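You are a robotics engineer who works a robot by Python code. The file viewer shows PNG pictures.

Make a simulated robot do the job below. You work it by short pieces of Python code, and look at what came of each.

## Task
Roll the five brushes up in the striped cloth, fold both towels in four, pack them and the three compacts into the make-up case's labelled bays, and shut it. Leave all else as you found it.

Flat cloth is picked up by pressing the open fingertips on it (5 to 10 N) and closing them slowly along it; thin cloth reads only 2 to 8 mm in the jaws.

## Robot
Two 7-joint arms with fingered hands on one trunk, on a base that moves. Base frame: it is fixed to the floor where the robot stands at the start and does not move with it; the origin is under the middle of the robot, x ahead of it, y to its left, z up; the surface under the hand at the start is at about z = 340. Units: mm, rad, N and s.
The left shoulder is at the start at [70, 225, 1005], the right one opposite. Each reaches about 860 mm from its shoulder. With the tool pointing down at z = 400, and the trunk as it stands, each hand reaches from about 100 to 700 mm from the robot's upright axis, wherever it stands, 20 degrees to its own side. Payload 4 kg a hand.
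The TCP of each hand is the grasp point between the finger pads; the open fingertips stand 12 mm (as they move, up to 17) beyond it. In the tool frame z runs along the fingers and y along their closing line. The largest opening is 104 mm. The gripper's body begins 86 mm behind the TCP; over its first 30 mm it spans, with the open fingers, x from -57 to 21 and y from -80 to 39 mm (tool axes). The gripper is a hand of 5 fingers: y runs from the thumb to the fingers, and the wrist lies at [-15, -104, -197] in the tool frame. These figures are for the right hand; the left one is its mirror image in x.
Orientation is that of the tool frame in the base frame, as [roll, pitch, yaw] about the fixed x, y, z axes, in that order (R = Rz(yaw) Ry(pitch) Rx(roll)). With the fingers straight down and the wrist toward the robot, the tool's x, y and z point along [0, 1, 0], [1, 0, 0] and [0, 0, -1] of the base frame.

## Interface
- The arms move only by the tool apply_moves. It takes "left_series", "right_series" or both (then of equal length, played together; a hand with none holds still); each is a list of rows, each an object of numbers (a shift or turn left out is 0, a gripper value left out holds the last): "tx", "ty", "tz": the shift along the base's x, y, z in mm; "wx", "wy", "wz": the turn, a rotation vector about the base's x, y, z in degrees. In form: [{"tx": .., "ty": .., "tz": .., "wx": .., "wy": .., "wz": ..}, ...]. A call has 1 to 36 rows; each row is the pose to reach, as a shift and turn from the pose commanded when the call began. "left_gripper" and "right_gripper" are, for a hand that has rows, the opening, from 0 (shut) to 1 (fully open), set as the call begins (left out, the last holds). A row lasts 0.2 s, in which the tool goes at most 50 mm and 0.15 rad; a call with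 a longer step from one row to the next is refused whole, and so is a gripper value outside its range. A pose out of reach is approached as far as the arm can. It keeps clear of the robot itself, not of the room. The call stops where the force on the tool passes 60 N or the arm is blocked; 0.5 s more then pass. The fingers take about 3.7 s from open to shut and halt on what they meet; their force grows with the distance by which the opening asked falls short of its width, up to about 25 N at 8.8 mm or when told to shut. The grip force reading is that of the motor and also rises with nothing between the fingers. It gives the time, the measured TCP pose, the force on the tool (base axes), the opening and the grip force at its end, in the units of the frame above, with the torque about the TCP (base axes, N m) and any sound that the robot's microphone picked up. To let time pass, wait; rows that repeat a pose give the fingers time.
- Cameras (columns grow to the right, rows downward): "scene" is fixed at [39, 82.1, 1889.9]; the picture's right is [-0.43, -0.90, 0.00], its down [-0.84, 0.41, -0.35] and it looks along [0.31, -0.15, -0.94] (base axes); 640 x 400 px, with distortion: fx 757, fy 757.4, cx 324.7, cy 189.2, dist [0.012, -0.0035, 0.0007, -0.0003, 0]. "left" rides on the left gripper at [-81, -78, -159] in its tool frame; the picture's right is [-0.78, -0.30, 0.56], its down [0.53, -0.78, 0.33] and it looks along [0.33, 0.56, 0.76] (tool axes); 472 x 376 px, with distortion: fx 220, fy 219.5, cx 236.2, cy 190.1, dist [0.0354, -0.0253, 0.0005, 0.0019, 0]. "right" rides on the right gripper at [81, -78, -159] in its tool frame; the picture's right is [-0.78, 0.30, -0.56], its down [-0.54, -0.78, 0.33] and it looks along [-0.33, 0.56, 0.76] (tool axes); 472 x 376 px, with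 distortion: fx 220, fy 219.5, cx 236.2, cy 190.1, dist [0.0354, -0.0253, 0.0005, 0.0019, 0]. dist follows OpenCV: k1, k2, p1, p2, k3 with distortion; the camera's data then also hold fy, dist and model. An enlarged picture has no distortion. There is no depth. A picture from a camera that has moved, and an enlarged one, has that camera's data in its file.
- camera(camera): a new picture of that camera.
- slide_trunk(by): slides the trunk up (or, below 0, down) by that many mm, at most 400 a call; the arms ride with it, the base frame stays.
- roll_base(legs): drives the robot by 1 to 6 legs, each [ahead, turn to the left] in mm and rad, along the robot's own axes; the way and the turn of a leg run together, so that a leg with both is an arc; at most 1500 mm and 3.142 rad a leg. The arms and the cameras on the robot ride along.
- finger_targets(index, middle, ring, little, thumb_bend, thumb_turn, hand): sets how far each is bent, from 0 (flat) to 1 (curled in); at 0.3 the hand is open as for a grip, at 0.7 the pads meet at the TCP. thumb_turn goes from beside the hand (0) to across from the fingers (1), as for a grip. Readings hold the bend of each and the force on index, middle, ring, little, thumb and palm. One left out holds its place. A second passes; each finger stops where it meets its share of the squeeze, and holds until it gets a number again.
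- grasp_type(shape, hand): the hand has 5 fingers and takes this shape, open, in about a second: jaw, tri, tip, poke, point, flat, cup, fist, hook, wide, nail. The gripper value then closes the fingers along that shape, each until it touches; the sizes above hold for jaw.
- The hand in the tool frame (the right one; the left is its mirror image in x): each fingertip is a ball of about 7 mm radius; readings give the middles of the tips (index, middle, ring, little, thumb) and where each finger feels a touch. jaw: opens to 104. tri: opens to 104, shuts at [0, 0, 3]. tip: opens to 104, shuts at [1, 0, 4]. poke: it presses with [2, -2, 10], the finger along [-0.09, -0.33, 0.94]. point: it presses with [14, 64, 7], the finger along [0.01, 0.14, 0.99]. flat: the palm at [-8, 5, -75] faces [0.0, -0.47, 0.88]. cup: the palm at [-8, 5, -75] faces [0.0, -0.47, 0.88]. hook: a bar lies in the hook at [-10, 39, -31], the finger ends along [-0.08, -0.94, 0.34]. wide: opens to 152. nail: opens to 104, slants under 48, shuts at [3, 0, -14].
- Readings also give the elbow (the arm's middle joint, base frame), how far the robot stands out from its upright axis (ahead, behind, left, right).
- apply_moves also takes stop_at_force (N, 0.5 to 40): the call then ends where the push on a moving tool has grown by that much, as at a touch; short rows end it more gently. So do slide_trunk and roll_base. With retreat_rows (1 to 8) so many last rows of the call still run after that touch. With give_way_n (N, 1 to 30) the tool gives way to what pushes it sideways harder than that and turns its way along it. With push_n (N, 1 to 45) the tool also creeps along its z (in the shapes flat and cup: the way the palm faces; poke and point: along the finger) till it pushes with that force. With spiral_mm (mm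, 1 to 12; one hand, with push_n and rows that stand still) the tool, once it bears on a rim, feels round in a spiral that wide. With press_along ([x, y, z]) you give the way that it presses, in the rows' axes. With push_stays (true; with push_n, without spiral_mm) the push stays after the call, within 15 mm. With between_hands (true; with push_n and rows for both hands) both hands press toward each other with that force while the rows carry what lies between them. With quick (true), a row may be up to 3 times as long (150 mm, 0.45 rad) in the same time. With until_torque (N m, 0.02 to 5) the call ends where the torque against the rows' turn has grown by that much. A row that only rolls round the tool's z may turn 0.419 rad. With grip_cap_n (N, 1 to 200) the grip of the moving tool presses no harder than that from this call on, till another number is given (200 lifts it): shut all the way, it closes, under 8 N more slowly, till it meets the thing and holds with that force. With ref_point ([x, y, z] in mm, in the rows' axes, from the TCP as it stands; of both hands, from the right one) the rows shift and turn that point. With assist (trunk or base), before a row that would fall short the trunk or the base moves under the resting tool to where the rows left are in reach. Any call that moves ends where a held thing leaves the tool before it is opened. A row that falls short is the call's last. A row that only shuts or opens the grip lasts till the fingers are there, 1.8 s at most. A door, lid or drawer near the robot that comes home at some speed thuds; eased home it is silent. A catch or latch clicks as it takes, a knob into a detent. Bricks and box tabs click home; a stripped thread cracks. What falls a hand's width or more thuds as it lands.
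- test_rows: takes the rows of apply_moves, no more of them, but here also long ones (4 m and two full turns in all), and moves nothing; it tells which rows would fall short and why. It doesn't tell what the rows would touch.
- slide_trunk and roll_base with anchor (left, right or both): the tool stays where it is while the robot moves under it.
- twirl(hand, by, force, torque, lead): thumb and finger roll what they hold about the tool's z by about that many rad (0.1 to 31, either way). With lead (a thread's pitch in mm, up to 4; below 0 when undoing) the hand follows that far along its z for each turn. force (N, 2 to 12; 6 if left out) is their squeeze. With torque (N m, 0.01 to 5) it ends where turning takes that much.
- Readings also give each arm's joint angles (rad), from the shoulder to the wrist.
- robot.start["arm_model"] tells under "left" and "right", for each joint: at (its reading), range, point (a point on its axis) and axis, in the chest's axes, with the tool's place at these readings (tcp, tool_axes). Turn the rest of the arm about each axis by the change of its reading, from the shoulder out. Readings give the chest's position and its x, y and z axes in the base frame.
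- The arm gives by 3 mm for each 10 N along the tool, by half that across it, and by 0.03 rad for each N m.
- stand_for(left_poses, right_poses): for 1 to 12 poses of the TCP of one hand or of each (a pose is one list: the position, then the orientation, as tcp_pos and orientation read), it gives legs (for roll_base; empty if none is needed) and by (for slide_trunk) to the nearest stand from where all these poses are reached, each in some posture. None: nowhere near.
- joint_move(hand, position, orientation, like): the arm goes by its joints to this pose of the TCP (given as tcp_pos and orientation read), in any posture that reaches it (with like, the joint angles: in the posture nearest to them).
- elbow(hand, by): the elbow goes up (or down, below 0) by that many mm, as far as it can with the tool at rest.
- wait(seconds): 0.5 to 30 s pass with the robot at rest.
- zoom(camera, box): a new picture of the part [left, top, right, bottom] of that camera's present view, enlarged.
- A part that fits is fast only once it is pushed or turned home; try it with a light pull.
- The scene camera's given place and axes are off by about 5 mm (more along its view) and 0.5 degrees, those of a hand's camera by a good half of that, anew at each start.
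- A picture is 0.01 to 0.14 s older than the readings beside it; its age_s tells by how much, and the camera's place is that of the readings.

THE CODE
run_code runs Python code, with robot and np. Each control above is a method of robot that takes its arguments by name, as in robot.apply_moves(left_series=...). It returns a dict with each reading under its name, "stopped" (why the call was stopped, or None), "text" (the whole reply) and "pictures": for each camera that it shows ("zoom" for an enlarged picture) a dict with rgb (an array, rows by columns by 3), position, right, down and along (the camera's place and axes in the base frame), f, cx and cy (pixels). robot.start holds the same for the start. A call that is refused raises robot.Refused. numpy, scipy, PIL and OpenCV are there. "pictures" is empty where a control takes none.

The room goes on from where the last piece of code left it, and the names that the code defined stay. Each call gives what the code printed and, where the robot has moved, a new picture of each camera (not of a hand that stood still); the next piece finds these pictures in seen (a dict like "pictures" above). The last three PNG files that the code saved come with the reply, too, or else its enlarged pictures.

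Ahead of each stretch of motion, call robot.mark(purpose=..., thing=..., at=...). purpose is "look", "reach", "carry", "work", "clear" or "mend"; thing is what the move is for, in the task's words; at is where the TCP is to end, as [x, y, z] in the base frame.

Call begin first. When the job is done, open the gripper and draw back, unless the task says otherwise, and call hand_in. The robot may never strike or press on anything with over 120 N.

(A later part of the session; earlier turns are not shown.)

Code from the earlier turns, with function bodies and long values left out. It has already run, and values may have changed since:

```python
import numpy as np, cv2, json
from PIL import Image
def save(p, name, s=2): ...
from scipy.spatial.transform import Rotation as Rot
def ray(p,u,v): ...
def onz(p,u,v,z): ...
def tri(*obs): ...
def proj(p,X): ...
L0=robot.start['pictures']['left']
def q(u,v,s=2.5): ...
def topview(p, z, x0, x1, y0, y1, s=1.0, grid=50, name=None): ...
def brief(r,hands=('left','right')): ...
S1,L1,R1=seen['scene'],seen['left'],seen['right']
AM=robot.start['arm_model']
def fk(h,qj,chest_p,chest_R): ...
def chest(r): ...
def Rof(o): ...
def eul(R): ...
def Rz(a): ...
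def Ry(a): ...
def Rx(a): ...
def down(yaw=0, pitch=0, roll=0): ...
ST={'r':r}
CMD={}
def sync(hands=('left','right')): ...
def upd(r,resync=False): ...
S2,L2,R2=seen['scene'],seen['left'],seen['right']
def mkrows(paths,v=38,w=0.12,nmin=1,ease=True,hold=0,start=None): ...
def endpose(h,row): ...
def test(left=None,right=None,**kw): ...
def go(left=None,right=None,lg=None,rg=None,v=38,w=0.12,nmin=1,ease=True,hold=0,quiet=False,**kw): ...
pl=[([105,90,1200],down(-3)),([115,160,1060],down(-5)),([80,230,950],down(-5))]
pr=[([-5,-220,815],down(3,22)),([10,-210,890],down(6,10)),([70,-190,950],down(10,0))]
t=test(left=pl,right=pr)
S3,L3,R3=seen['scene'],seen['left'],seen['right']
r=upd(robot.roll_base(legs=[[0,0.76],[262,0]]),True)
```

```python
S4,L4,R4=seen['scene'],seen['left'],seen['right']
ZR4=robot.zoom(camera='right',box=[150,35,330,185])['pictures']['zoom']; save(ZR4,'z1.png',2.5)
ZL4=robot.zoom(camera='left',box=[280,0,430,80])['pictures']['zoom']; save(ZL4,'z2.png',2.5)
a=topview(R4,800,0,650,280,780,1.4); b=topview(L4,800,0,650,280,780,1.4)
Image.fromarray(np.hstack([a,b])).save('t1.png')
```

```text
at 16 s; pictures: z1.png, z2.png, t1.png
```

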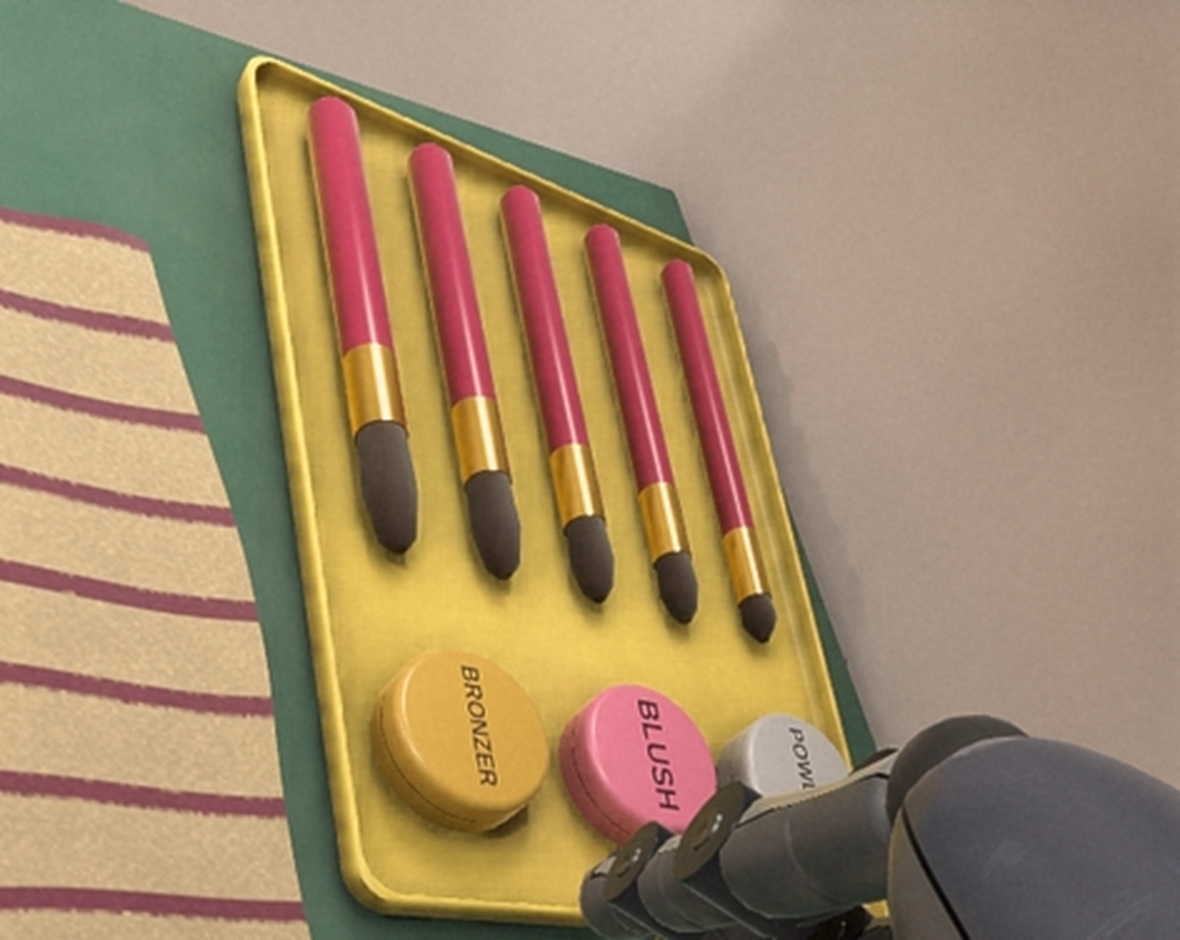

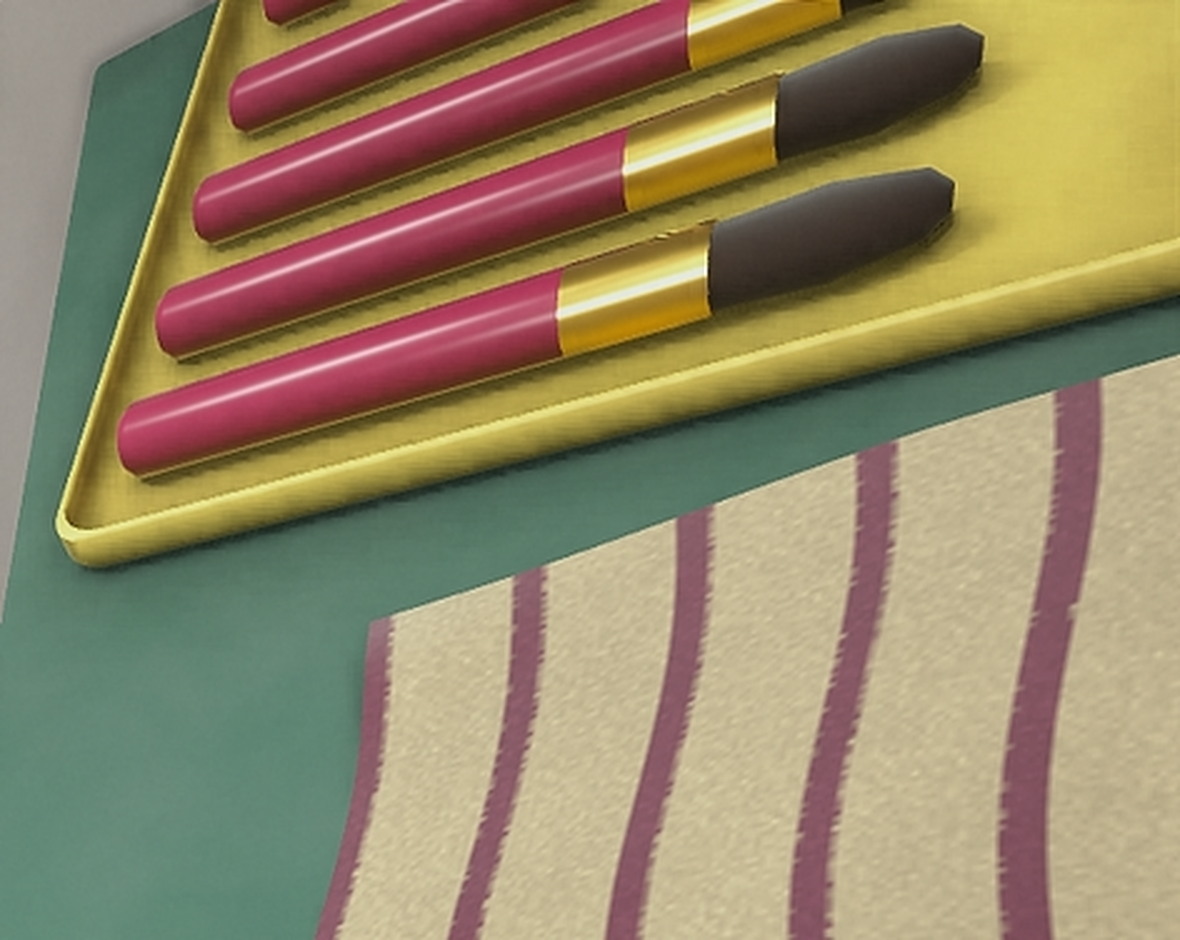

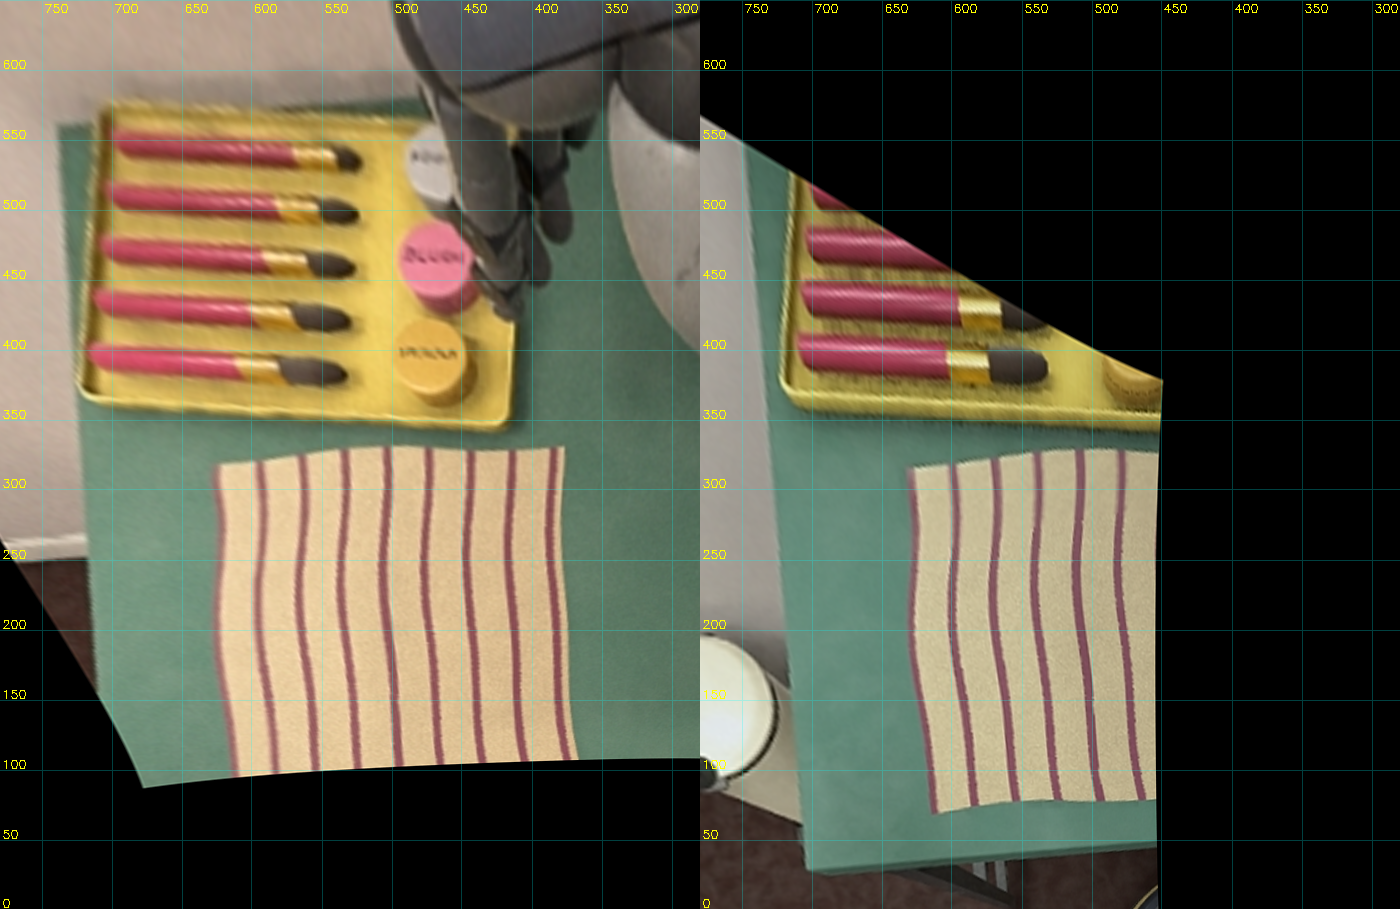

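```python
def T(*obs): return tri(*[(p,*q(u,v)) for p,u,v in obs])
print('tip1',T((ZR4,399,548),(ZL4,950,198)))
print('tip2',T((ZR4,503,574),(ZL4,980,50)))
print('tray corner',T((ZR4,254,62),(ZL4,62,522)))
print('cloth FL',T((ZR4,148,242),(ZL4,371,622)))
print('table BL',T((ZR4,672,190),(ZL4,97,67)))
print('ferrule1 mid',T((ZR4,375,388),(ZL4,632,288)))
print('ferrule2 mid',T((ZR4,482,440),(ZL4,700,143)))
print('end1',T((ZR4,332,108),(ZL4,128,438)))
print('end2',T((ZR4,430,153),(ZL4,166,321)))
print('end3',T((ZR4,519,195),(ZL4,202,209)))
print('end4',T((ZR4,602,234),(ZL4,239,102)))
ends=[(332,108),(430,153),(519,195),(602,234),(676,268)];tips=[(399,548),(503,574),(598,598),(683,619),(764,638)]
sides=[((343,355),(391,350)),((451,405),(495,400)),((549,453),(587,447)),((637,490),(672,484)),((721,533),(753,528))]
BR=[]
for e,t_,(a,b) in zip(ends,tips,sides):
    E=onz(ZR4,*q(*e),811);Tp=onz(ZR4,*q(*t_),811);ax=(Tp-E)/np.linalg.norm(Tp-E)
    ns=[]
    for pt in (a,b):
        o,d=ray(ZR4,*q(*pt)); nn=np.cross(d,ax);nn/=np.linalg.norm(nn); ns.append(abs((E-o)@nn))
    print(E,Tp,'len',round(np.linalg.norm(Tp-E)),'dia',round(sum(ns),1),'yaw',round(np.degrees(np.arctan2(ax[0],-ax[1])),1)); BR.append((E,Tp))
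for zz in (820,825,830):
    print(zz,[onz(ZR4,*q(*p),zz) for p in [(470,735),(650,760),(790,770)]], np.linalg.norm(onz(ZR4,*q(440,649),zz)-onz(ZR4,*q(490,820),zz)))
```

```text
tip1 (array([381.4, 531. , 803.2]), [0.2, 0.2])
tip2 (array([419.5, 528.6, 803. ]), [0.6, 0.6])
tray corner (array([367.5, 714.6, 804.6]), [1.9, 1.9])
cloth FL (array([322.4, 634.3, 792.5]), [0.0, 0.0])
table BL (array([575.4, 755.7, 789.2]), [0.6, 0.6])
ferrule1 mid (array([382.8, 586.4, 806.5]), [0.3, 0.3])
ferrule2 mid (array([421.9, 577.9, 804.7]), [0.3, 0.3])
end1 (array([391.5, 702.5, 805.6]), [0.3, 0.3])
end2 (array([430.1, 700.1, 804.9]), [0.1, 0.1])
end3 (array([469.2, 698.2, 803.5]), [0.1, 0.1])
end4 (array([509.2, 696.1, 801.7]), [0.1, 0.1])
[387.8 695.7 811. ] [375.6 524.6 811. ] len 171 dia 15.0 yaw -4.1
[424.9 692.1 811. ] [412.2 521.9 811. ] len 171 dia 14.4 yaw -4.3
[461.6 688.  811. ] [449.  518.9 811. ] len 170 dia 13.0 yaw -4.3
[498.8 683.9 811. ] [485.2 516.3 811. ] len 168 dia 12.4 yaw -4.6
[534.9 680.4 811. ] [523.2 513.9 811. ] len 167 dia 11.7 yaw -4.0
820 [array([379.1, 458.7, 820. ]), array([444.4, 455.6, 820. ]), array([506.1, 456.2, 820. ])] 53.10027436288805
825 [array([375.4, 455.8, 825. ]), array([439.6, 452.7, 825. ]), array([500.2, 453.3, 825. ])] 52.18221982687682
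830 [array([371.7, 452.9, 830. ]), array([434.7, 449.9, 830. ]), array([494.3, 450.5, 830. ])] 51.26416529086565
at 16 s; pictures: none, as the robot has not moved
```

```python
PTS={'yFL':[362,-39,797],'yFR':[378,-293,797],'yNL':[113,-54,797],'yNR':[127,-303,797],'wFL':[339,273,797],'wFR':[349,19,797],'wNL':[88,258,797],'wNR':[101,4,797],
     'sFL':[320,631,797],'sFR':[335,380,797],'sNL':[70,616,797],'sNR':[85,363,797]}
VIEWS={'S1':(S1,'scene'),'L0':(L0,'left'),'L1':(L1,'left'),'L2':(L2,'left'),'L3':(L3,'left'),'L4':(L4,'left'),'R3':(R3,'right'),'R4':(R4,'right')}
def redness(p):
    im=p['rgb'].astype(np.float32); return im[...,0]
OBS={};tiles=[]
for vn,(p,cam) in VIEWS.items():
    g=redness(p)
    for n,X in PTS.items():
        if (np.array(X)-p['position'])@p['along']<50: continue
        u,v=proj(p,X)[0];H,W=g.shape
        c=(np.array(X)-p['position']); 
        if np.hypot(c@p['right'],c@p['down'])/(c@p['along'])>1.45: continue
        if not(4<u<W-4 and 4<v<H-4): continue
        # initial: strongest corner in the neighbourhood
        gg=cv2.GaussianBlur(g,(0,0),1.0); e=cv2.cornerMinEigenVal(gg,5,3)
        y0,y1,x0,x1=max(int(v)-6,0),int(v)+7,max(int(u)-6,0),int(u)+7
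        k=np.unravel_index(e[y0:y1,x0:x1].argmax(),e[y0:y1,x0:x1].shape)
        c0=np.array([[[x0+k[1],y0+k[0]]]],np.float32)
        c1=cv2.cornerSubPix(cv2.GaussianBlur(g,(0,0),0.5),c0,(5,5),(-1,-1),(3,40,0.01))[0,0]
        OBS[(vn,n)]=c1.astype(float)
        M=np.array([[4,0,60-4*c1[0]],[0,4,60-4*c1[1]]],np.float32)
        t=cv2.warpAffine(p['rgb'],M,(120,120),flags=cv2.INTER_CUBIC); cv2.circle(t,(60,60),2,(255,0,0),-1); cv2.putText(t,vn+n,(2,12),0,.45,(0,255,255),1); tiles.append(t)
while len(tiles)%11: tiles.append(np.zeros((120,120,3),np.uint8))
Image.fromarray(np.vstack([np.hstack(tiles[i:i+11]) for i in range(0,len(tiles),11)])).save('t1.png')
```

```text
at 16 s; pictures: t1.png
```

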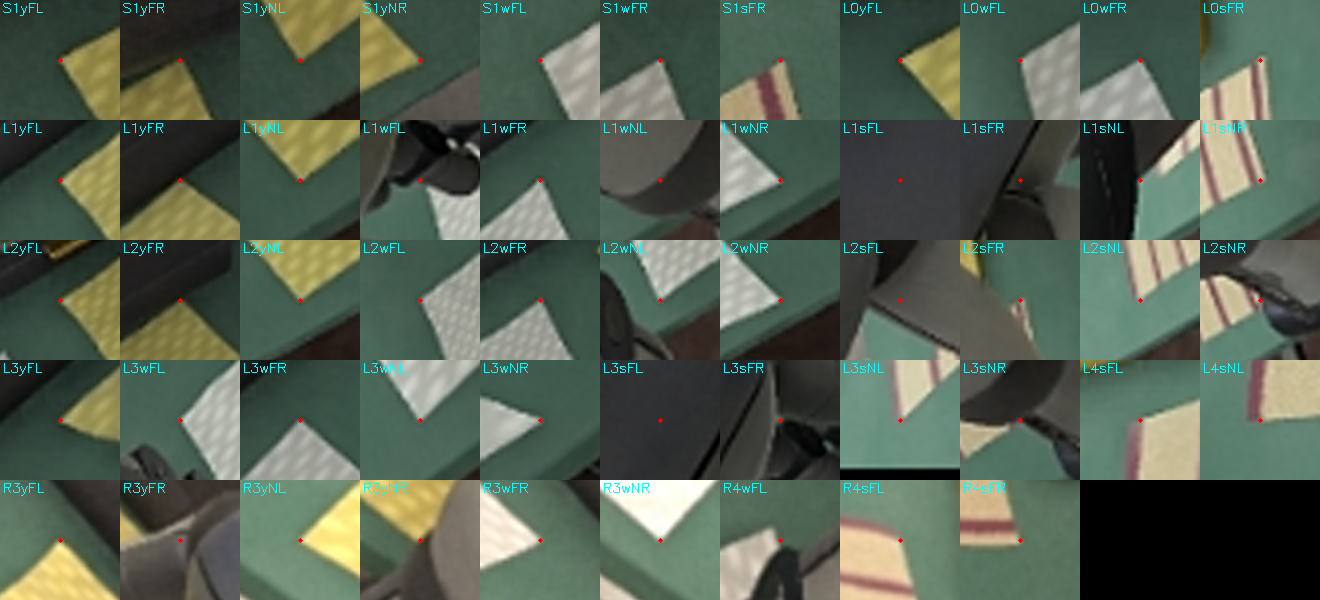

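```python
from scipy.optimize import least_squares
bad=[('L1','wFL'),('L1','wNL'),('L1','sFL'),('L1','sFR'),('L1','sNL'),('L2','sFL'),('L2','sFR'),('L2','sNR'),('L3','sFL'),('L3','sFR'),('L3','sNR'),('R3','yFR'),('R3','yNR'),('R4','wFL')]
for b in bad: OBS.pop(b,None)
OBS[('R4','wFL')]=np.array([213.5,272.0])
OBS[('L4','sFL')]=OBS[('L4','sFL')]+np.array([-2.2,0.6]); OBS[('L4','sNL')]=OBS[('L4','sNL')]+np.array([-2.8,0.0]); OBS[('R4','sFL')]=OBS[('R4','sFL')]+np.array([-0.5,-1.0])
CAL={c:np.zeros(6) for c in ('scene','left','right')}
def corr(p,cam,x=None):
    x=CAL[cam] if x is None else x
    A=np.stack([p['right'],p['down'],p['along']],1)
    U,_,Vt=np.linalg.svd(A);A=U@Vt
    B=A@Rot.from_rotvec(np.radians(x[:3])).as_matrix()
    d=dict(p);d['right'],d['down'],d['along']=B[:,0],B[:,1],B[:,2];d['position']=np.array(p['position'])+A@x[3:];return d
names=list(PTS)
EXTRA=[]  # (view pic, cam, name, u, v) free 3-D points
for n,obs in [('tip1',[(ZR4,'right',399,548),(ZL4,'left',950,198)]),('tip2',[(ZR4,'right',503,574),(ZL4,'left',980,50)]),('tBL',[(ZR4,'right',672,190),(ZL4,'left',97,67)])]:
    for p,c,u,v in obs: EXTRA.append((p,c,n,*q(u,v)))
KNOWN=[] # (pic,cam,X,u,v,sigma)
def solve(z_prior=None):
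    ex=sorted({e[2] for e in EXTRA})
    ex0=[tri(*[(corr(p,c),u,v) for p,c,n_,u,v in EXTRA if n_==n])[0] for n in ex]
    def res(x):
        cal={'scene':x[0:6],'left':x[6:12],'right':x[12:18]};z0=x[18];XY=x[19:19+2*len(names)].reshape(-1,2);E=x[19+2*len(names):].reshape(-1,3);out=[]
        cv={vn:corr(p,c,cal[c]) for vn,(p,c) in VIEWS.items()}
        for (vn,n),uv in OBS.items():
            out+=list((proj(cv[vn],[*XY[names.index(n)],z0])[0]-uv)/0.6)
        for p,c,n,u,v in EXTRA: out+=list((proj(corr(p,c,cal[c]),E[ex.index(n)])[0]-[u,v])/(0.5*max(1,p['f']/(220 if c!='scene' else 757))))
        for p,c,X,u,v,s in KNOWN: out+=list((proj(corr(p,c,cal[c]),X)[0]-[u,v])/s)
        out+=list(x[0:3]/0.4)+list(x[3:6]/[4,4,8])
        for o in (6,12): out+=list(x[o:o+3]/0.25)+list(x[o+3:o+6]/[2.2,2.2,4])
        if z_prior: out.append((z0-z_prior[0])/z_prior[1])
        return np.array(out)
    x0=np.concatenate([np.zeros(18),[797],np.array([PTS[n][:2] for n in names]).ravel(),np.array(ex0).ravel()])
    s=least_squares(res,x0,loss='soft_l1');x=s.x
    cov=np.linalg.inv(s.jac.T@s.jac)
    CAL['scene'],CAL['left'],CAL['right']=x[0:6],x[6:12],x[12:18]
    print('rms',np.sqrt(np.mean(s.fun**2)).round(2),'z0',x[18].round(1),'+-',np.sqrt(cov[18,18]).round(1))
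    for c in CAL: print(c,['%.2f'%a for a in CAL[c]])
    print({n:x[19+2*i:21+2*i].round(1).tolist() for i,n in enumerate(names)}); print(dict(zip(ex,x[19+2*len(names):].reshape(-1,3).round(1).tolist())))
    return s
s=solve()
```

```text
rms 0.44 z0 800.9 +- 2.8
scene ['-0.13', '0.13', '-0.42', '1.12', '0.82', '2.32']
left ['-0.04', '0.26', '0.10', '1.62', '-1.56', '-3.26']
right ['0.08', '-0.03', '-0.07', '0.17', '0.05', '0.52']
{'yFL': [359.2, -41.4], 'yFR': [372.3, -292.8], 'yNL': [110.0, -57.6], 'yNR': [124.4, -310.5], 'wFL': [331.7, 267.7], 'wFR': [347.1, 16.1], 'wNL': [83.8, 250.8], 'wNR': [98.8, -0.8], 'sFL': [317.3, 626.1], 'sFR': [331.4, 378.2], 'sNL': [69.9, 609.0], 'sNR': [83.9, 362.9]}
{'tBL': [564.5, 744.8, 796.8], 'tip1': [375.8, 525.5, 810.1], 'tip2': [412.8, 523.0, 810.2]}
at 16 s; pictures: none, as the robot has not moved
```

```python
ZR4c=corr(ZR4,'right')
BR=[]
for e,t_,zz in zip(ends,tips,(810.3,810,809.5,809,808.5)):
    E=onz(ZR4c,*q(*e),zz);Tp=onz(ZR4c,*q(*t_),zz);BR.append((E,Tp));print(E,Tp,(E+Tp)/2)
robot.mark(purpose='reach',thing='first brush',at=[382,612,870])
r=upd(robot.roll_base(legs=[[0,-0.68]]),True); brief(r)
S5,L5,R5=[corr(robot.camera(camera=c)['pictures'][c],c) for c in ('scene','left','right')]
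c1=(BR[0][0]+BR[0][1])/2
pl=[([c1[0]-25,c1[1]-25,905],down(-4.3)),([c1[0],c1[1],860],down(-4.3))]
t=test(left=pl)
if 'short' not in t['text']:
    r=go(left=pl,lg=0.25,nmin=9); print(r['left_fingertips'],r['left_joint angles'])
```

```text
[388.  697.1 810.3] [376.  525.6 810.3] [382.  611.4 810.3]
[425.4 694.  810. ] [412.9 523.1 810. ] [419.2 608.6 810. ]
[462.7 690.6 809.5] [450.3 520.7 809.5] [456.5 605.6 809.5]
[500.7 687.2 809. ] [487.2 518.4 809. ] [494.  602.8 809. ]
[537.6 684.4 808.5] [526.1 516.5 808.5] [531.8 600.4 808.5]
t 18.5 stopped: None | base [-128.5, 179.9, 0.088] chest [-130.7, 179.6, 1329.6]
  left pos [245.5, 442.7, 950.9] ori [3.14, 0.002, 1.566] F [1.3, -2.8, -0.1] w 103.6 gf 0.2 elbow [26.0, 717.0, 1276.0]
  right pos [269.0, 22.4, 950.6] ori [3.14, 0.002, 1.826] F [0.7, -1.6, 0.9] w 103.6 gf 0.1 elbow [-85.0, -134.0, 1016.0]
8 rows: every row is in reach
left fingertips at the last pose, as now bent (base frame): [[439.0, 601.0, 857.0], [442.0, 618.0, 856.0], [444.0, 634.0, 860.0], [442.0, 650.0, 879.0], [323.0, 616.0, 858.0]]
t 20.8 stopped: None | base [-128.4, 179.9, 0.088] chest [-130.7, 179.3, 1329.2]
  left pos [381.7, 611.6, 860.0] ori [-3.142, 0.003, 1.494] F [1.0, -1.9, 0.3] w 27.3 gf 0.1 elbow [64.0, 701.0, 1272.0]
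[[-6.0, 19.3, 3.8], [10.9, 19.4, 3.6], [26.5, 21.3, -0.2], [42.7, 23.9, -12.3], [-0.8, -21.3, 4.3]] [1.302, 1.047, -2.089, 1.456, 0.717, -0.262, 1.012]
at 21 s; pictures: scene, right, left
```

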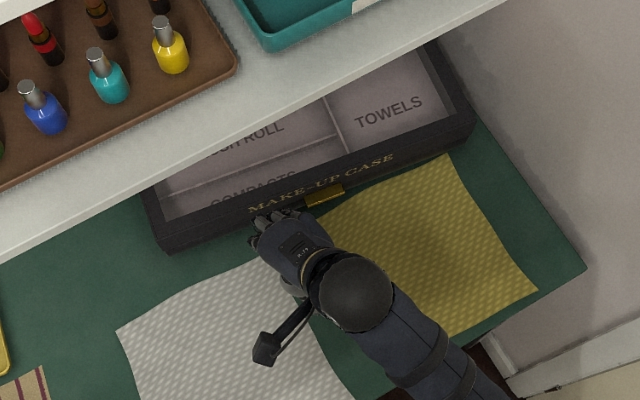

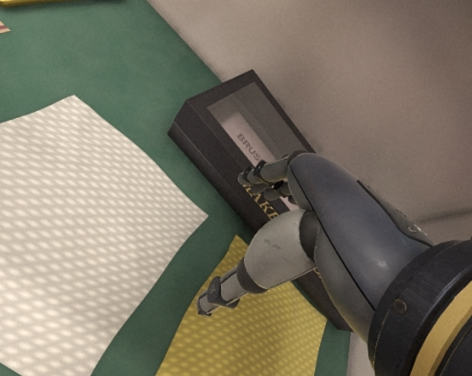

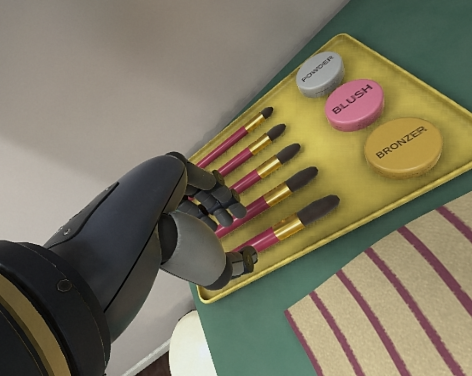

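```python
L6raw=seen['left'];L6=corr(L6raw,'left')
def tips_w(r,h):
    p=np.array(r[h+'_tcp_pos']);R=Rof(r[h+'_orientation']);return np.array(r[h+'_fingertips'])@R.T+p
def overlay(p,pts=(),lines=(),name='o.png',s=2.5,col=(0,255,0)):
    im=cv2.resize(p['rgb'],None,fx=s,fy=s,interpolation=cv2.INTER_CUBIC)
    f=lambda X:tuple(int(round((a+.5)*s-.5)) for a in proj(p,X)[0])
    for X in pts: cv2.circle(im,f(X),3,col,-1)
    for a,b in lines:
        P=np.linspace(a,b,12)
        for i in range(11): cv2.line(im,f(P[i]),f(P[i+1]),(0,255,255),1)
    Image.fromarray(im).save(name)
def zoom(cam,box): return corr(robot.zoom(camera=cam,box=box)['pictures']['zoom'],cam)
Zr=robot.zoom(camera='left',box=[160,90,380,310])['pictures']['zoom'];Z6raw=Zr;Z=corr(Zr,'left')
overlay(Z,tips_w(r,'left'),BR,'o.png')
Z6b_raw=robot.zoom(camera='left',box=[280,30,460,190])['pictures']['zoom'];save(Z6b_raw,'z2.png',2.5)
```

```text
at 21 s; pictures: o.png, z2.png
```

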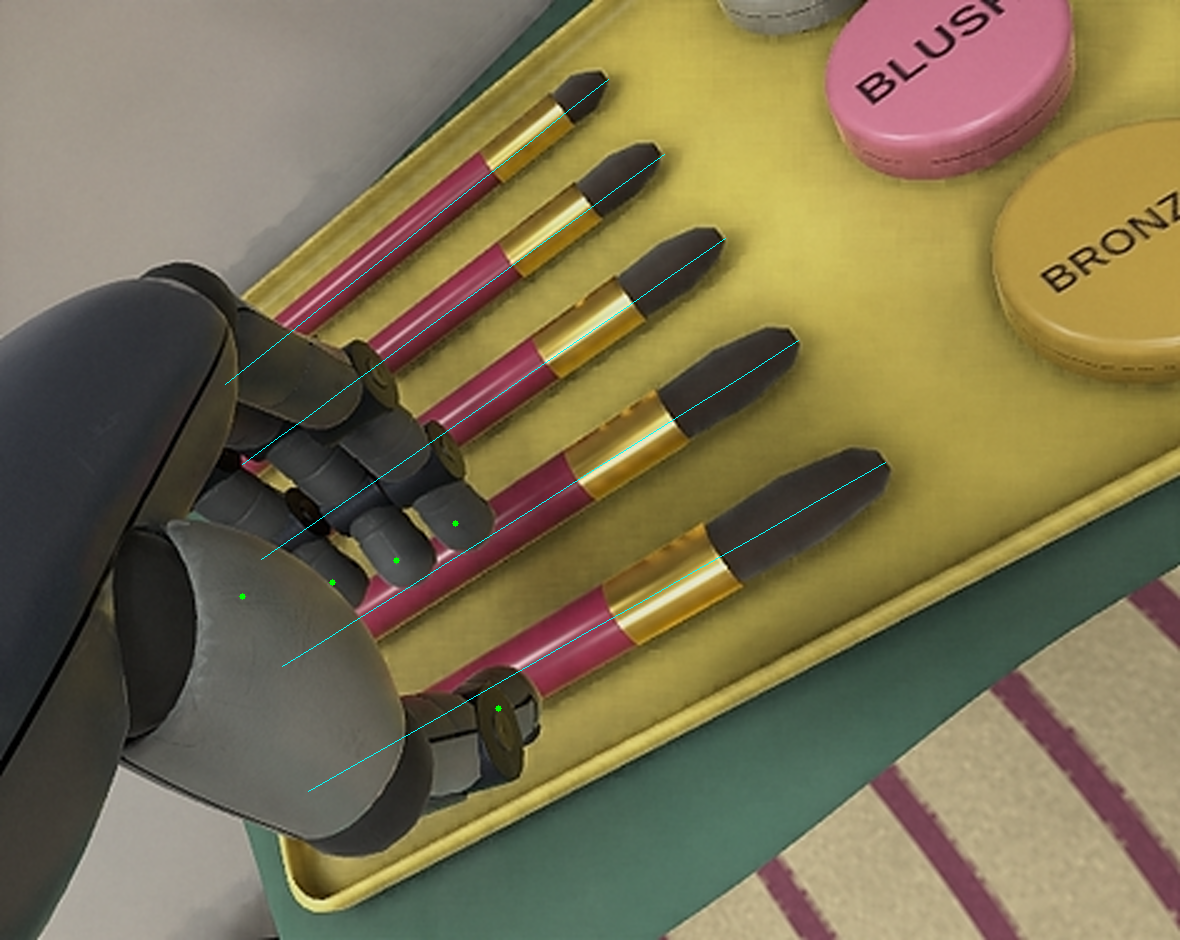

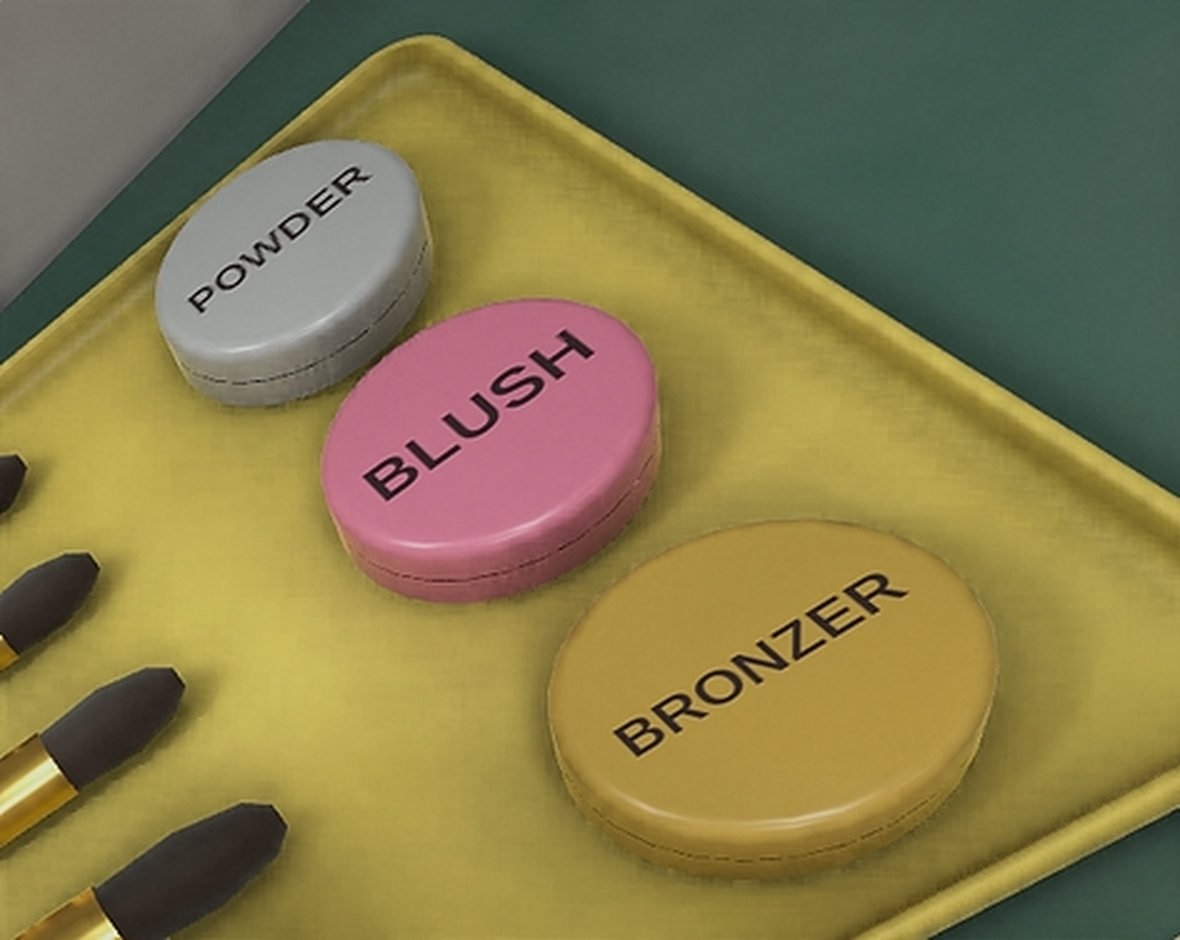

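```python
def in_tool(p,u,v,h,xt,r=None):
    r=r or ST['r'];P=np.array(r[h+'_tcp_pos']);R=Rof(r[h+'_orientation']);o,d=ray(p,u,v);o=R.T@(o-P);d=R.T@d
    return o+d*(xt-o[0])/d[0]
for n,uv in [('DIP',(447,450)),('PIP',(372,372)),('MCP',(190,285)),('thumbIP',(500,730))]: print(n,in_tool(Z,*q(*uv),'left',-14 if n!='thumbIP' else -10))
c1=(BR[0][0]+BR[0][1])/2+np.array([0.5,0,0])
r=go(left=[([c1[0],c1[1],826],down(-4.3))],lg=0.22,v=20,quiet=True)
r=go(left=[([c1[0],c1[1],808],down(-4.3))],v=3,ease=False,stop_at_force=5); print(r['left_finger forces'],tips_w(r,'left'))
```

```text
DIP [-14.   30.7  -4.5]
PIP [-14.   42.5 -26. ]
MCP [-14.   35.7 -76.2]
thumbIP [-10.  -32.  -16.2]
t 23.1 stopped: stopped in row 5 (left hand): the force on the tool changed by as much as was asked; the commanded pose now lies on the row's line, as far along as the tool got | base [-128.4, 179.9, 0.088] chest [-130.7, 179.2, 1329.1]
  left pos [383.2, 611.7, 820.1] ori [3.138, 0.0, 1.494] F [1.6, -2.0, -0.4] w 23.5 gf 0.0 elbow [71.0, 689.0, 1239.9]
[0.1, 1.1, 0.1, 0.1, 0.0, 0.1] [[401.1 604.1 815.7]
 [402.  620.4 816.9]
 [405.  637.9 820. ]
 [407.1 653.5 831.7]
 [363.8 613.2 816.7]]
at 23 s; pictures: scene, left
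```

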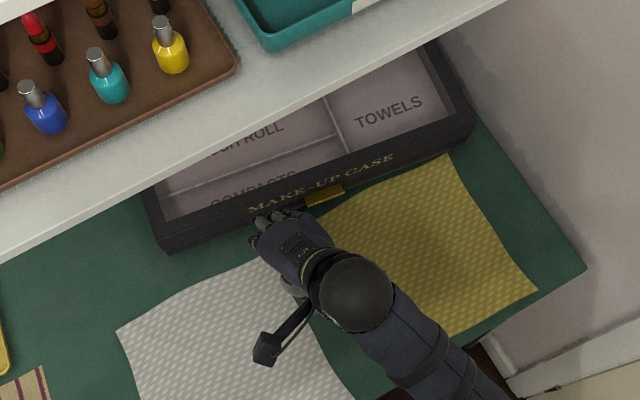

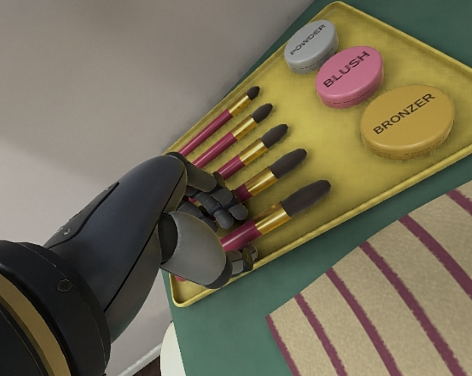

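```python
print(r['text'])
Z7raw=robot.zoom(camera='left',box=[160,70,380,290])['pictures']['zoom'];Z=corr(Z7raw,'left')
overlay(Z,tips_w(r,'left'),BR,'o.png')
```

```text
t: 23.1
left_tcp_pos: [383.2, 611.7, 820.1]
left_orientation: [3.138, 0.0, 1.494]
left_contact_force: [1.6, -2.0, -0.4]
left_moment: [0.32, 0.19, 0.09]
left_width: 23.5
left_grasp_force: 0.0
left_shape: jaw
left_bend: [0.61, 0.61, 0.61, 0.61, 0.6, 1.0]
left_finger forces: [0.1, 1.1, 0.1, 0.1, 0.0, 0.1]
left_fingertips: [[-6.2, 18.4, 4.5], [10.1, 18.1, 3.3], [27.8, 19.7, 0.2], [43.5, 20.7, -11.5], [0.0, -19.5, 3.3]]
left_touch: [-, [11.3, 33.8, 1.7], -, -, -]
left_joint angles: [1.147, 0.984, -1.986, 1.333, 0.627, -0.215, 1.063]
left_elbow: [71.0, 689.0, 1239.9]
right_tcp_pos: [269.2, 22.4, 950.5]
right_orientation: [3.14, 0.002, 1.827]
right_contact_force: [0.5, -0.3, 0.8]
right_moment: [0.06, 0.06, 0.09]
right_width: 103.6
right_grasp_force: 0.0
right_shape: jaw
right_bend: [0.3, 0.3, 0.3, 0.3, 0.3, 0.97]
right_finger forces: [0.1, 0.0, 0.1, 0.0, 0.0, 0.1]
right_fingertips: [[5.8, 57.8, 2.8], [-10.9, 58.9, 3.8], [-27.7, 59.6, -0.1], [-42.8, 56.6, -18.9], [0.0, -59.0, 1.5]]
right_joint angles: [-0.229, 0.286, -0.148, 2.365, 0.162, -1.435, 0.164]
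right_elbow: [-85.0, -134.0, 1016.0]
left joints allow a turn about the tool's z of: [0.349, -2.618]
trunk travel left (down, up): [-824.0, 116.0]
robot x, y, heading: [-128.4, 179.9, 0.088]
stands out: [610.0, 270.0, 560.0, 380.0]
chest position: [-130.7, 179.2, 1329.1]
chest axes: [[0.9959, 0.0909, 0.0], [-0.0909, 0.9959, 0.0], [0.0, 0.0, 1.0]]
stopped in row 5 (left hand): the force on the tool changed by as much as was asked; the commanded pose now lies on the row's line, as far along as the tool got
at 23 s; pictures: o.png
```

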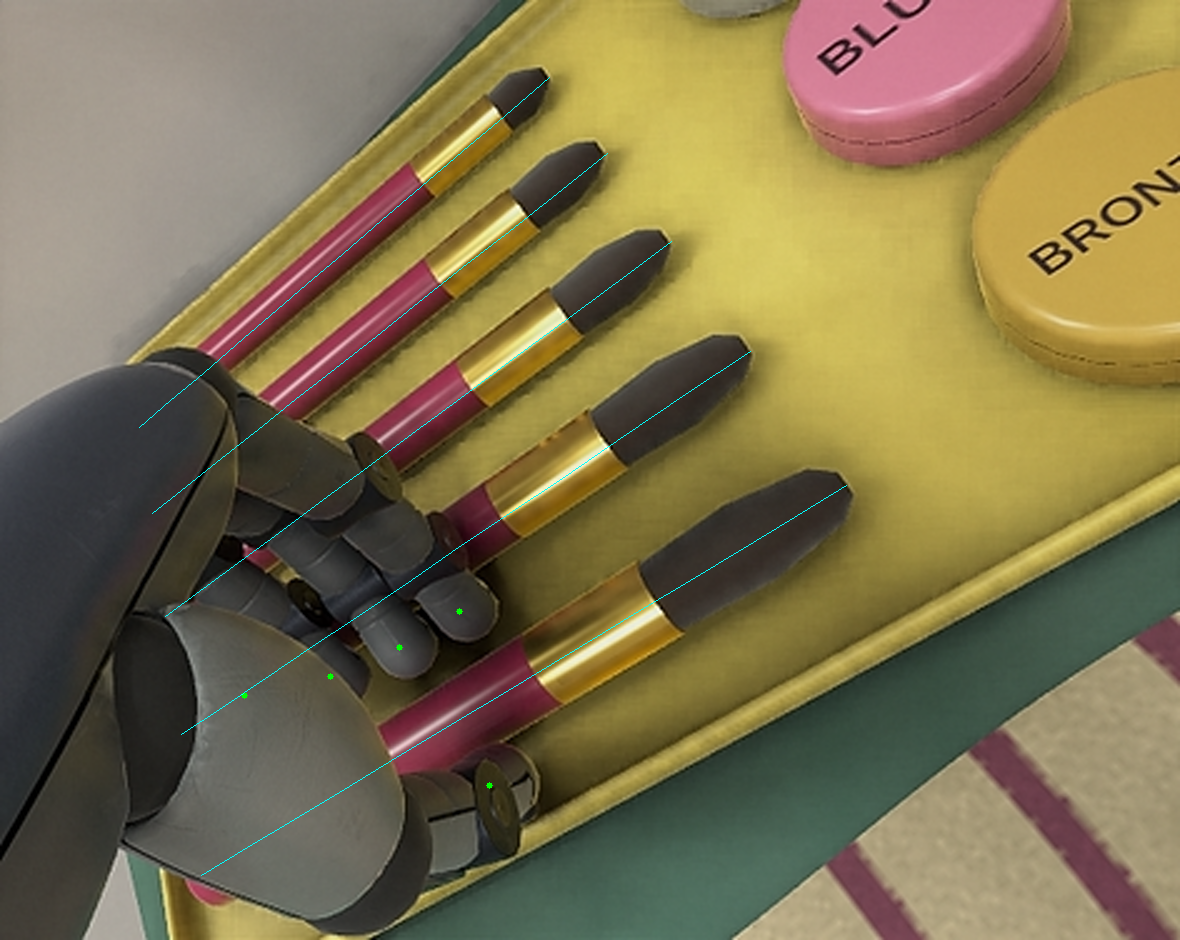

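```python
r=go(left=[([382,611.5,820.5],down(-4.3,6))],lg=0.18,nmin=2,quiet=True)
r=go(left=[([382,611.5,814],down(-4.3,6))],v=2,ease=False,stop_at_force=6); print(r['left_finger forces'],r.get('left_touch'),tips_w(r,'left'))
r=go(left=[CMD['left']],lg=0.0,grip_cap_n=8); print(r['left_finger forces'],r.get('left_touch'),tips_w(r,'left'))
Z=zoom('left',[160,70,380,290]); overlay(Z,tips_w(r,'left'),BR,'o.png')
```

```text
t 25.7 stopped: stopped in row 4 (left hand): the force on the tool changed by as much as was asked; the commanded pose now lies on the row's line, as far along as the tool got | base [-128.4, 179.9, 0.088] chest [-130.8, 179.2, 1329.1]
  left pos [381.3, 611.8, 818.1] ori [3.04, 0.0, 1.494] F [1.0, -2.5, -0.6] w 18.7 gf 0.2 elbow [36.0, 695.0, 1212.0]
[0.0, 0.0, 0.0, 0.0, 0.8, 0.0] [None, None, None, None, [-3.6, -20.5, 12.9]] [[397.  605.3 815.2]
 [399.1 621.3 816.5]
 [399.7 637.9 820.1]
 [401.9 653.3 832.4]
 [364.9 613.5 813.6]]
t 26.8 stopped: None | base [-128.4, 179.9, 0.088] chest [-131.2, 178.9, 1329.2]
  left pos [381.1, 610.8, 818.5] ori [3.037, -0.002, 1.491] F [0.9, -2.5, 1.8] w 11.7 gf 5.0 elbow [36.0, 695.0, 1212.0]
[2.3, 0.5, 2.5, 0.1, 5.2, 0.1] [[-6.6, 7.7, 6.0], [11.3, 6.9, 6.3], [27.9, 6.3, 2.7], None, [-0.4, -9.5, 5.4]] [[392.2 603.2 815.4]
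 [395.5 620.8 815.9]
 [393.4 638.5 818.9]
 [393.1 653.  831.4]
 [366.5 612.9 813.8]]
at 27 s; pictures: scene, left, o.png
```

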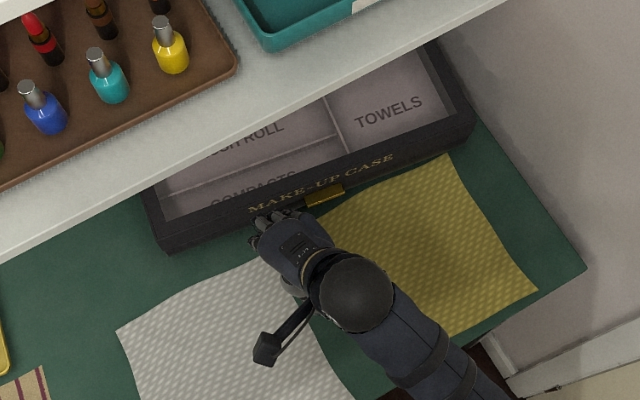

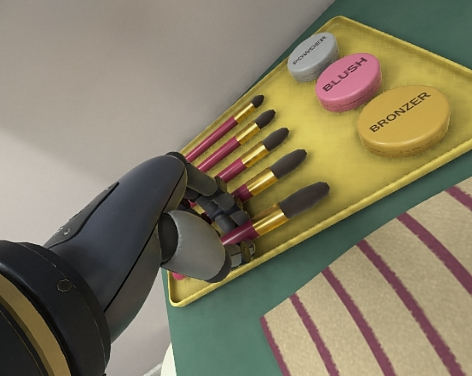

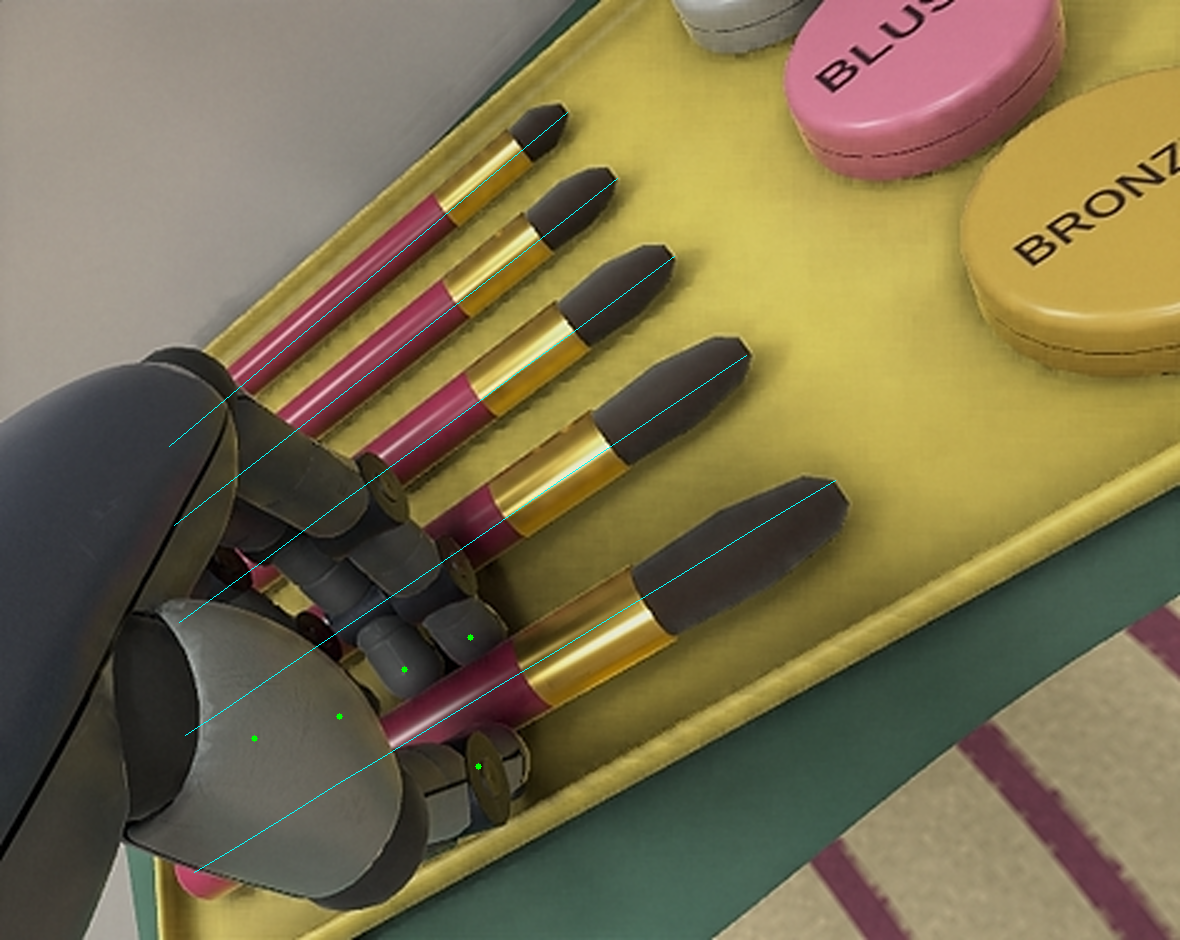

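```python
a=topview(corr(R4,'right'),801.5,30,400,330,680,1.7); b=topview(corr(L4,'left'),801.5,30,400,330,680,1.7); c=topview(L5,801.5,30,400,330,680,1.7)
Image.fromarray(np.hstack([a,b,c])).save('t1.png')
```

```text
at 27 s; pictures: t1.png
```

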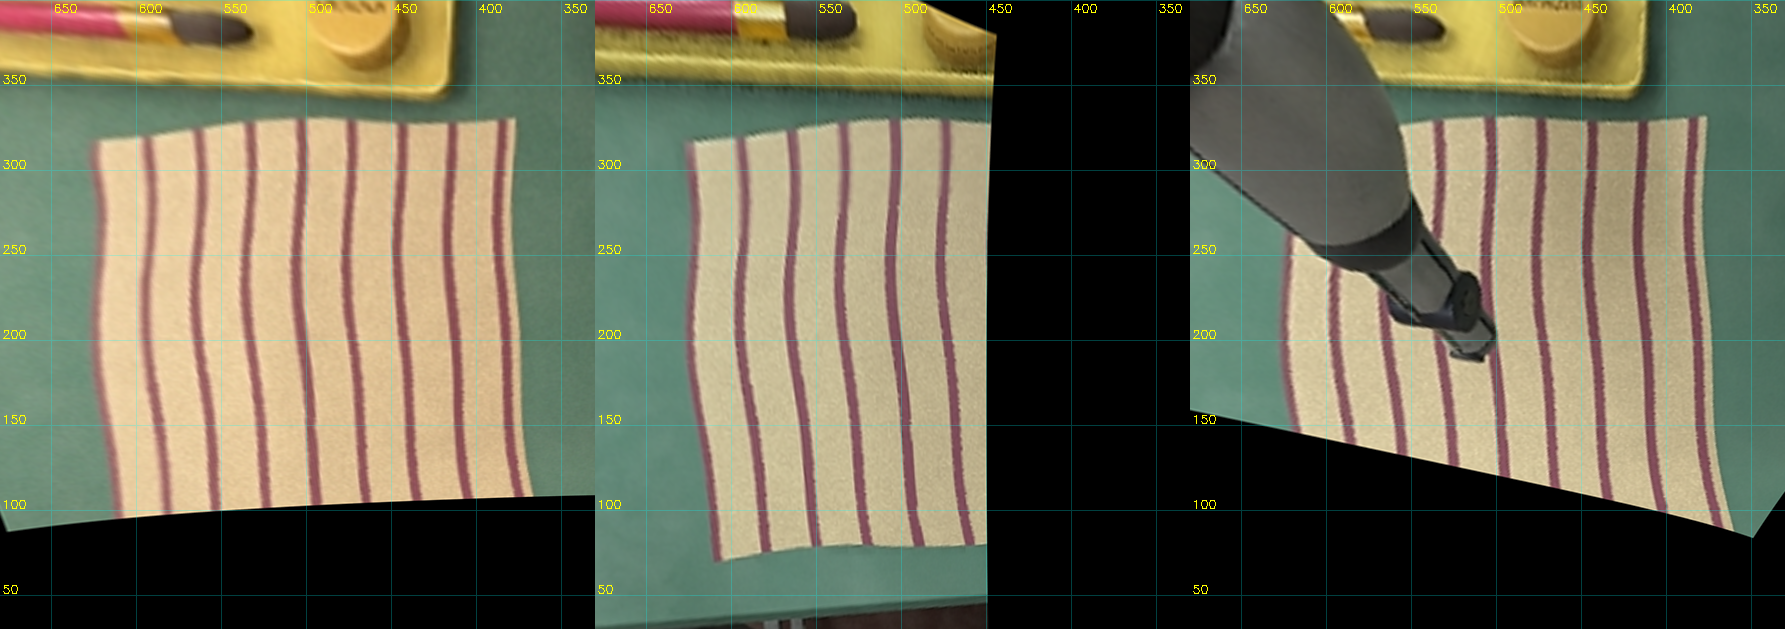

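```python
robot.mark(purpose='carry',thing='first brush onto the striped cloth',at=[200,499,818])
p=CMD['left'][0]
r=go(left=[(p+[-2,0,25],None),([330,585,862],down(-2,6)),([225,512,852],down(3,6)),([200.5,499.5,826],down(3.3,6))],v=30,quiet=True)
print(r['stopped'],r['left_width'],r['left_finger forces'])
r=go(left=[([200.5,499.5,816.5],down(3.3,6))],v=3,ease=False,stop_at_force=6); print(r['left_finger forces'],r.get('left_touch'))
Z=zoom('left',[160,100,380,320]); save(Z,'o.png',2)
```

```text
stopped in row 3 (left hand): the held thing left the tool; the commanded pose is now the measured one 0.9 [0.1, 0.0, 0.1, 0.1, 0.0, 0.0]
Traceback (most recent call last):
  File "code25", line 6, in <module>
    r=go(left=[([200.5,499.5,816.5],down(3.3,6))],v=3,ease=False,stop_at_force=6); print(r['left_finger forces'],r.get('left_touch'))
  File "code11", line 44, in go
    r=robot.apply_moves(**rows,**kw); upd(r)
Refused: the rows must be a list of 1 to 36 entries
at 28 s; pictures: scene, left
```

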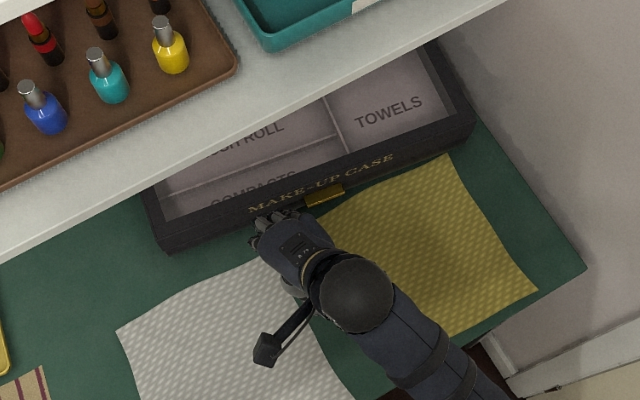

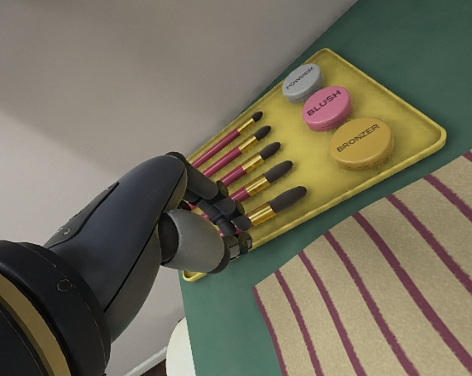

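```python
brief(ST['r'],['left'])
robot.mark(purpose='mend',thing='first brush (grip anew with the nail pinch)',at=[381,611,835])
r=upd(robot.grasp_type(shape='nail',hand='left'))
r=go(left=[([381,611,845],down(-4.3,0))],lg=0.24,nmin=4,hold=5); print(r['left_fingertips'],r['left_bend'])
Z=zoom('left',[140,70,380,310]); overlay(Z,tips_w(r,'left'),BR,'o.png')
```

```text
t 27.7 stopped: stopped in row 3 (left hand): the held thing left the tool; the commanded pose is now the measured one | base [-128.5, 179.9, 0.088] chest [-131.7, 179.1, 1329.2]
  left pos [345.4, 592.6, 858.8] ori [3.035, -0.003, 1.524] F [1.5, -1.8, -0.7] w 0.9 gf 0.0 elbow [-1.0, 716.0, 1234.0]
t 30.6 stopped: None | base [-128.4, 179.9, 0.088] chest [-130.6, 179.3, 1329.2]
  left pos [381.9, 610.9, 844.3] ori [3.138, 0.002, 1.494] F [0.7, -1.5, -0.8] w 26.2 gf 0.0 elbow [55.0, 699.0, 1247.0]
[[-3.6, 18.9, -14.4], [9.4, -3.4, -47.8], [25.2, -8.5, -54.8], [36.3, -7.6, -62.6], [-2.0, -21.7, -15.2]] [0.72, 0.93, 0.95, 0.96, 0.5, 1.0]
at 31 s; pictures: scene, left, o.png
```

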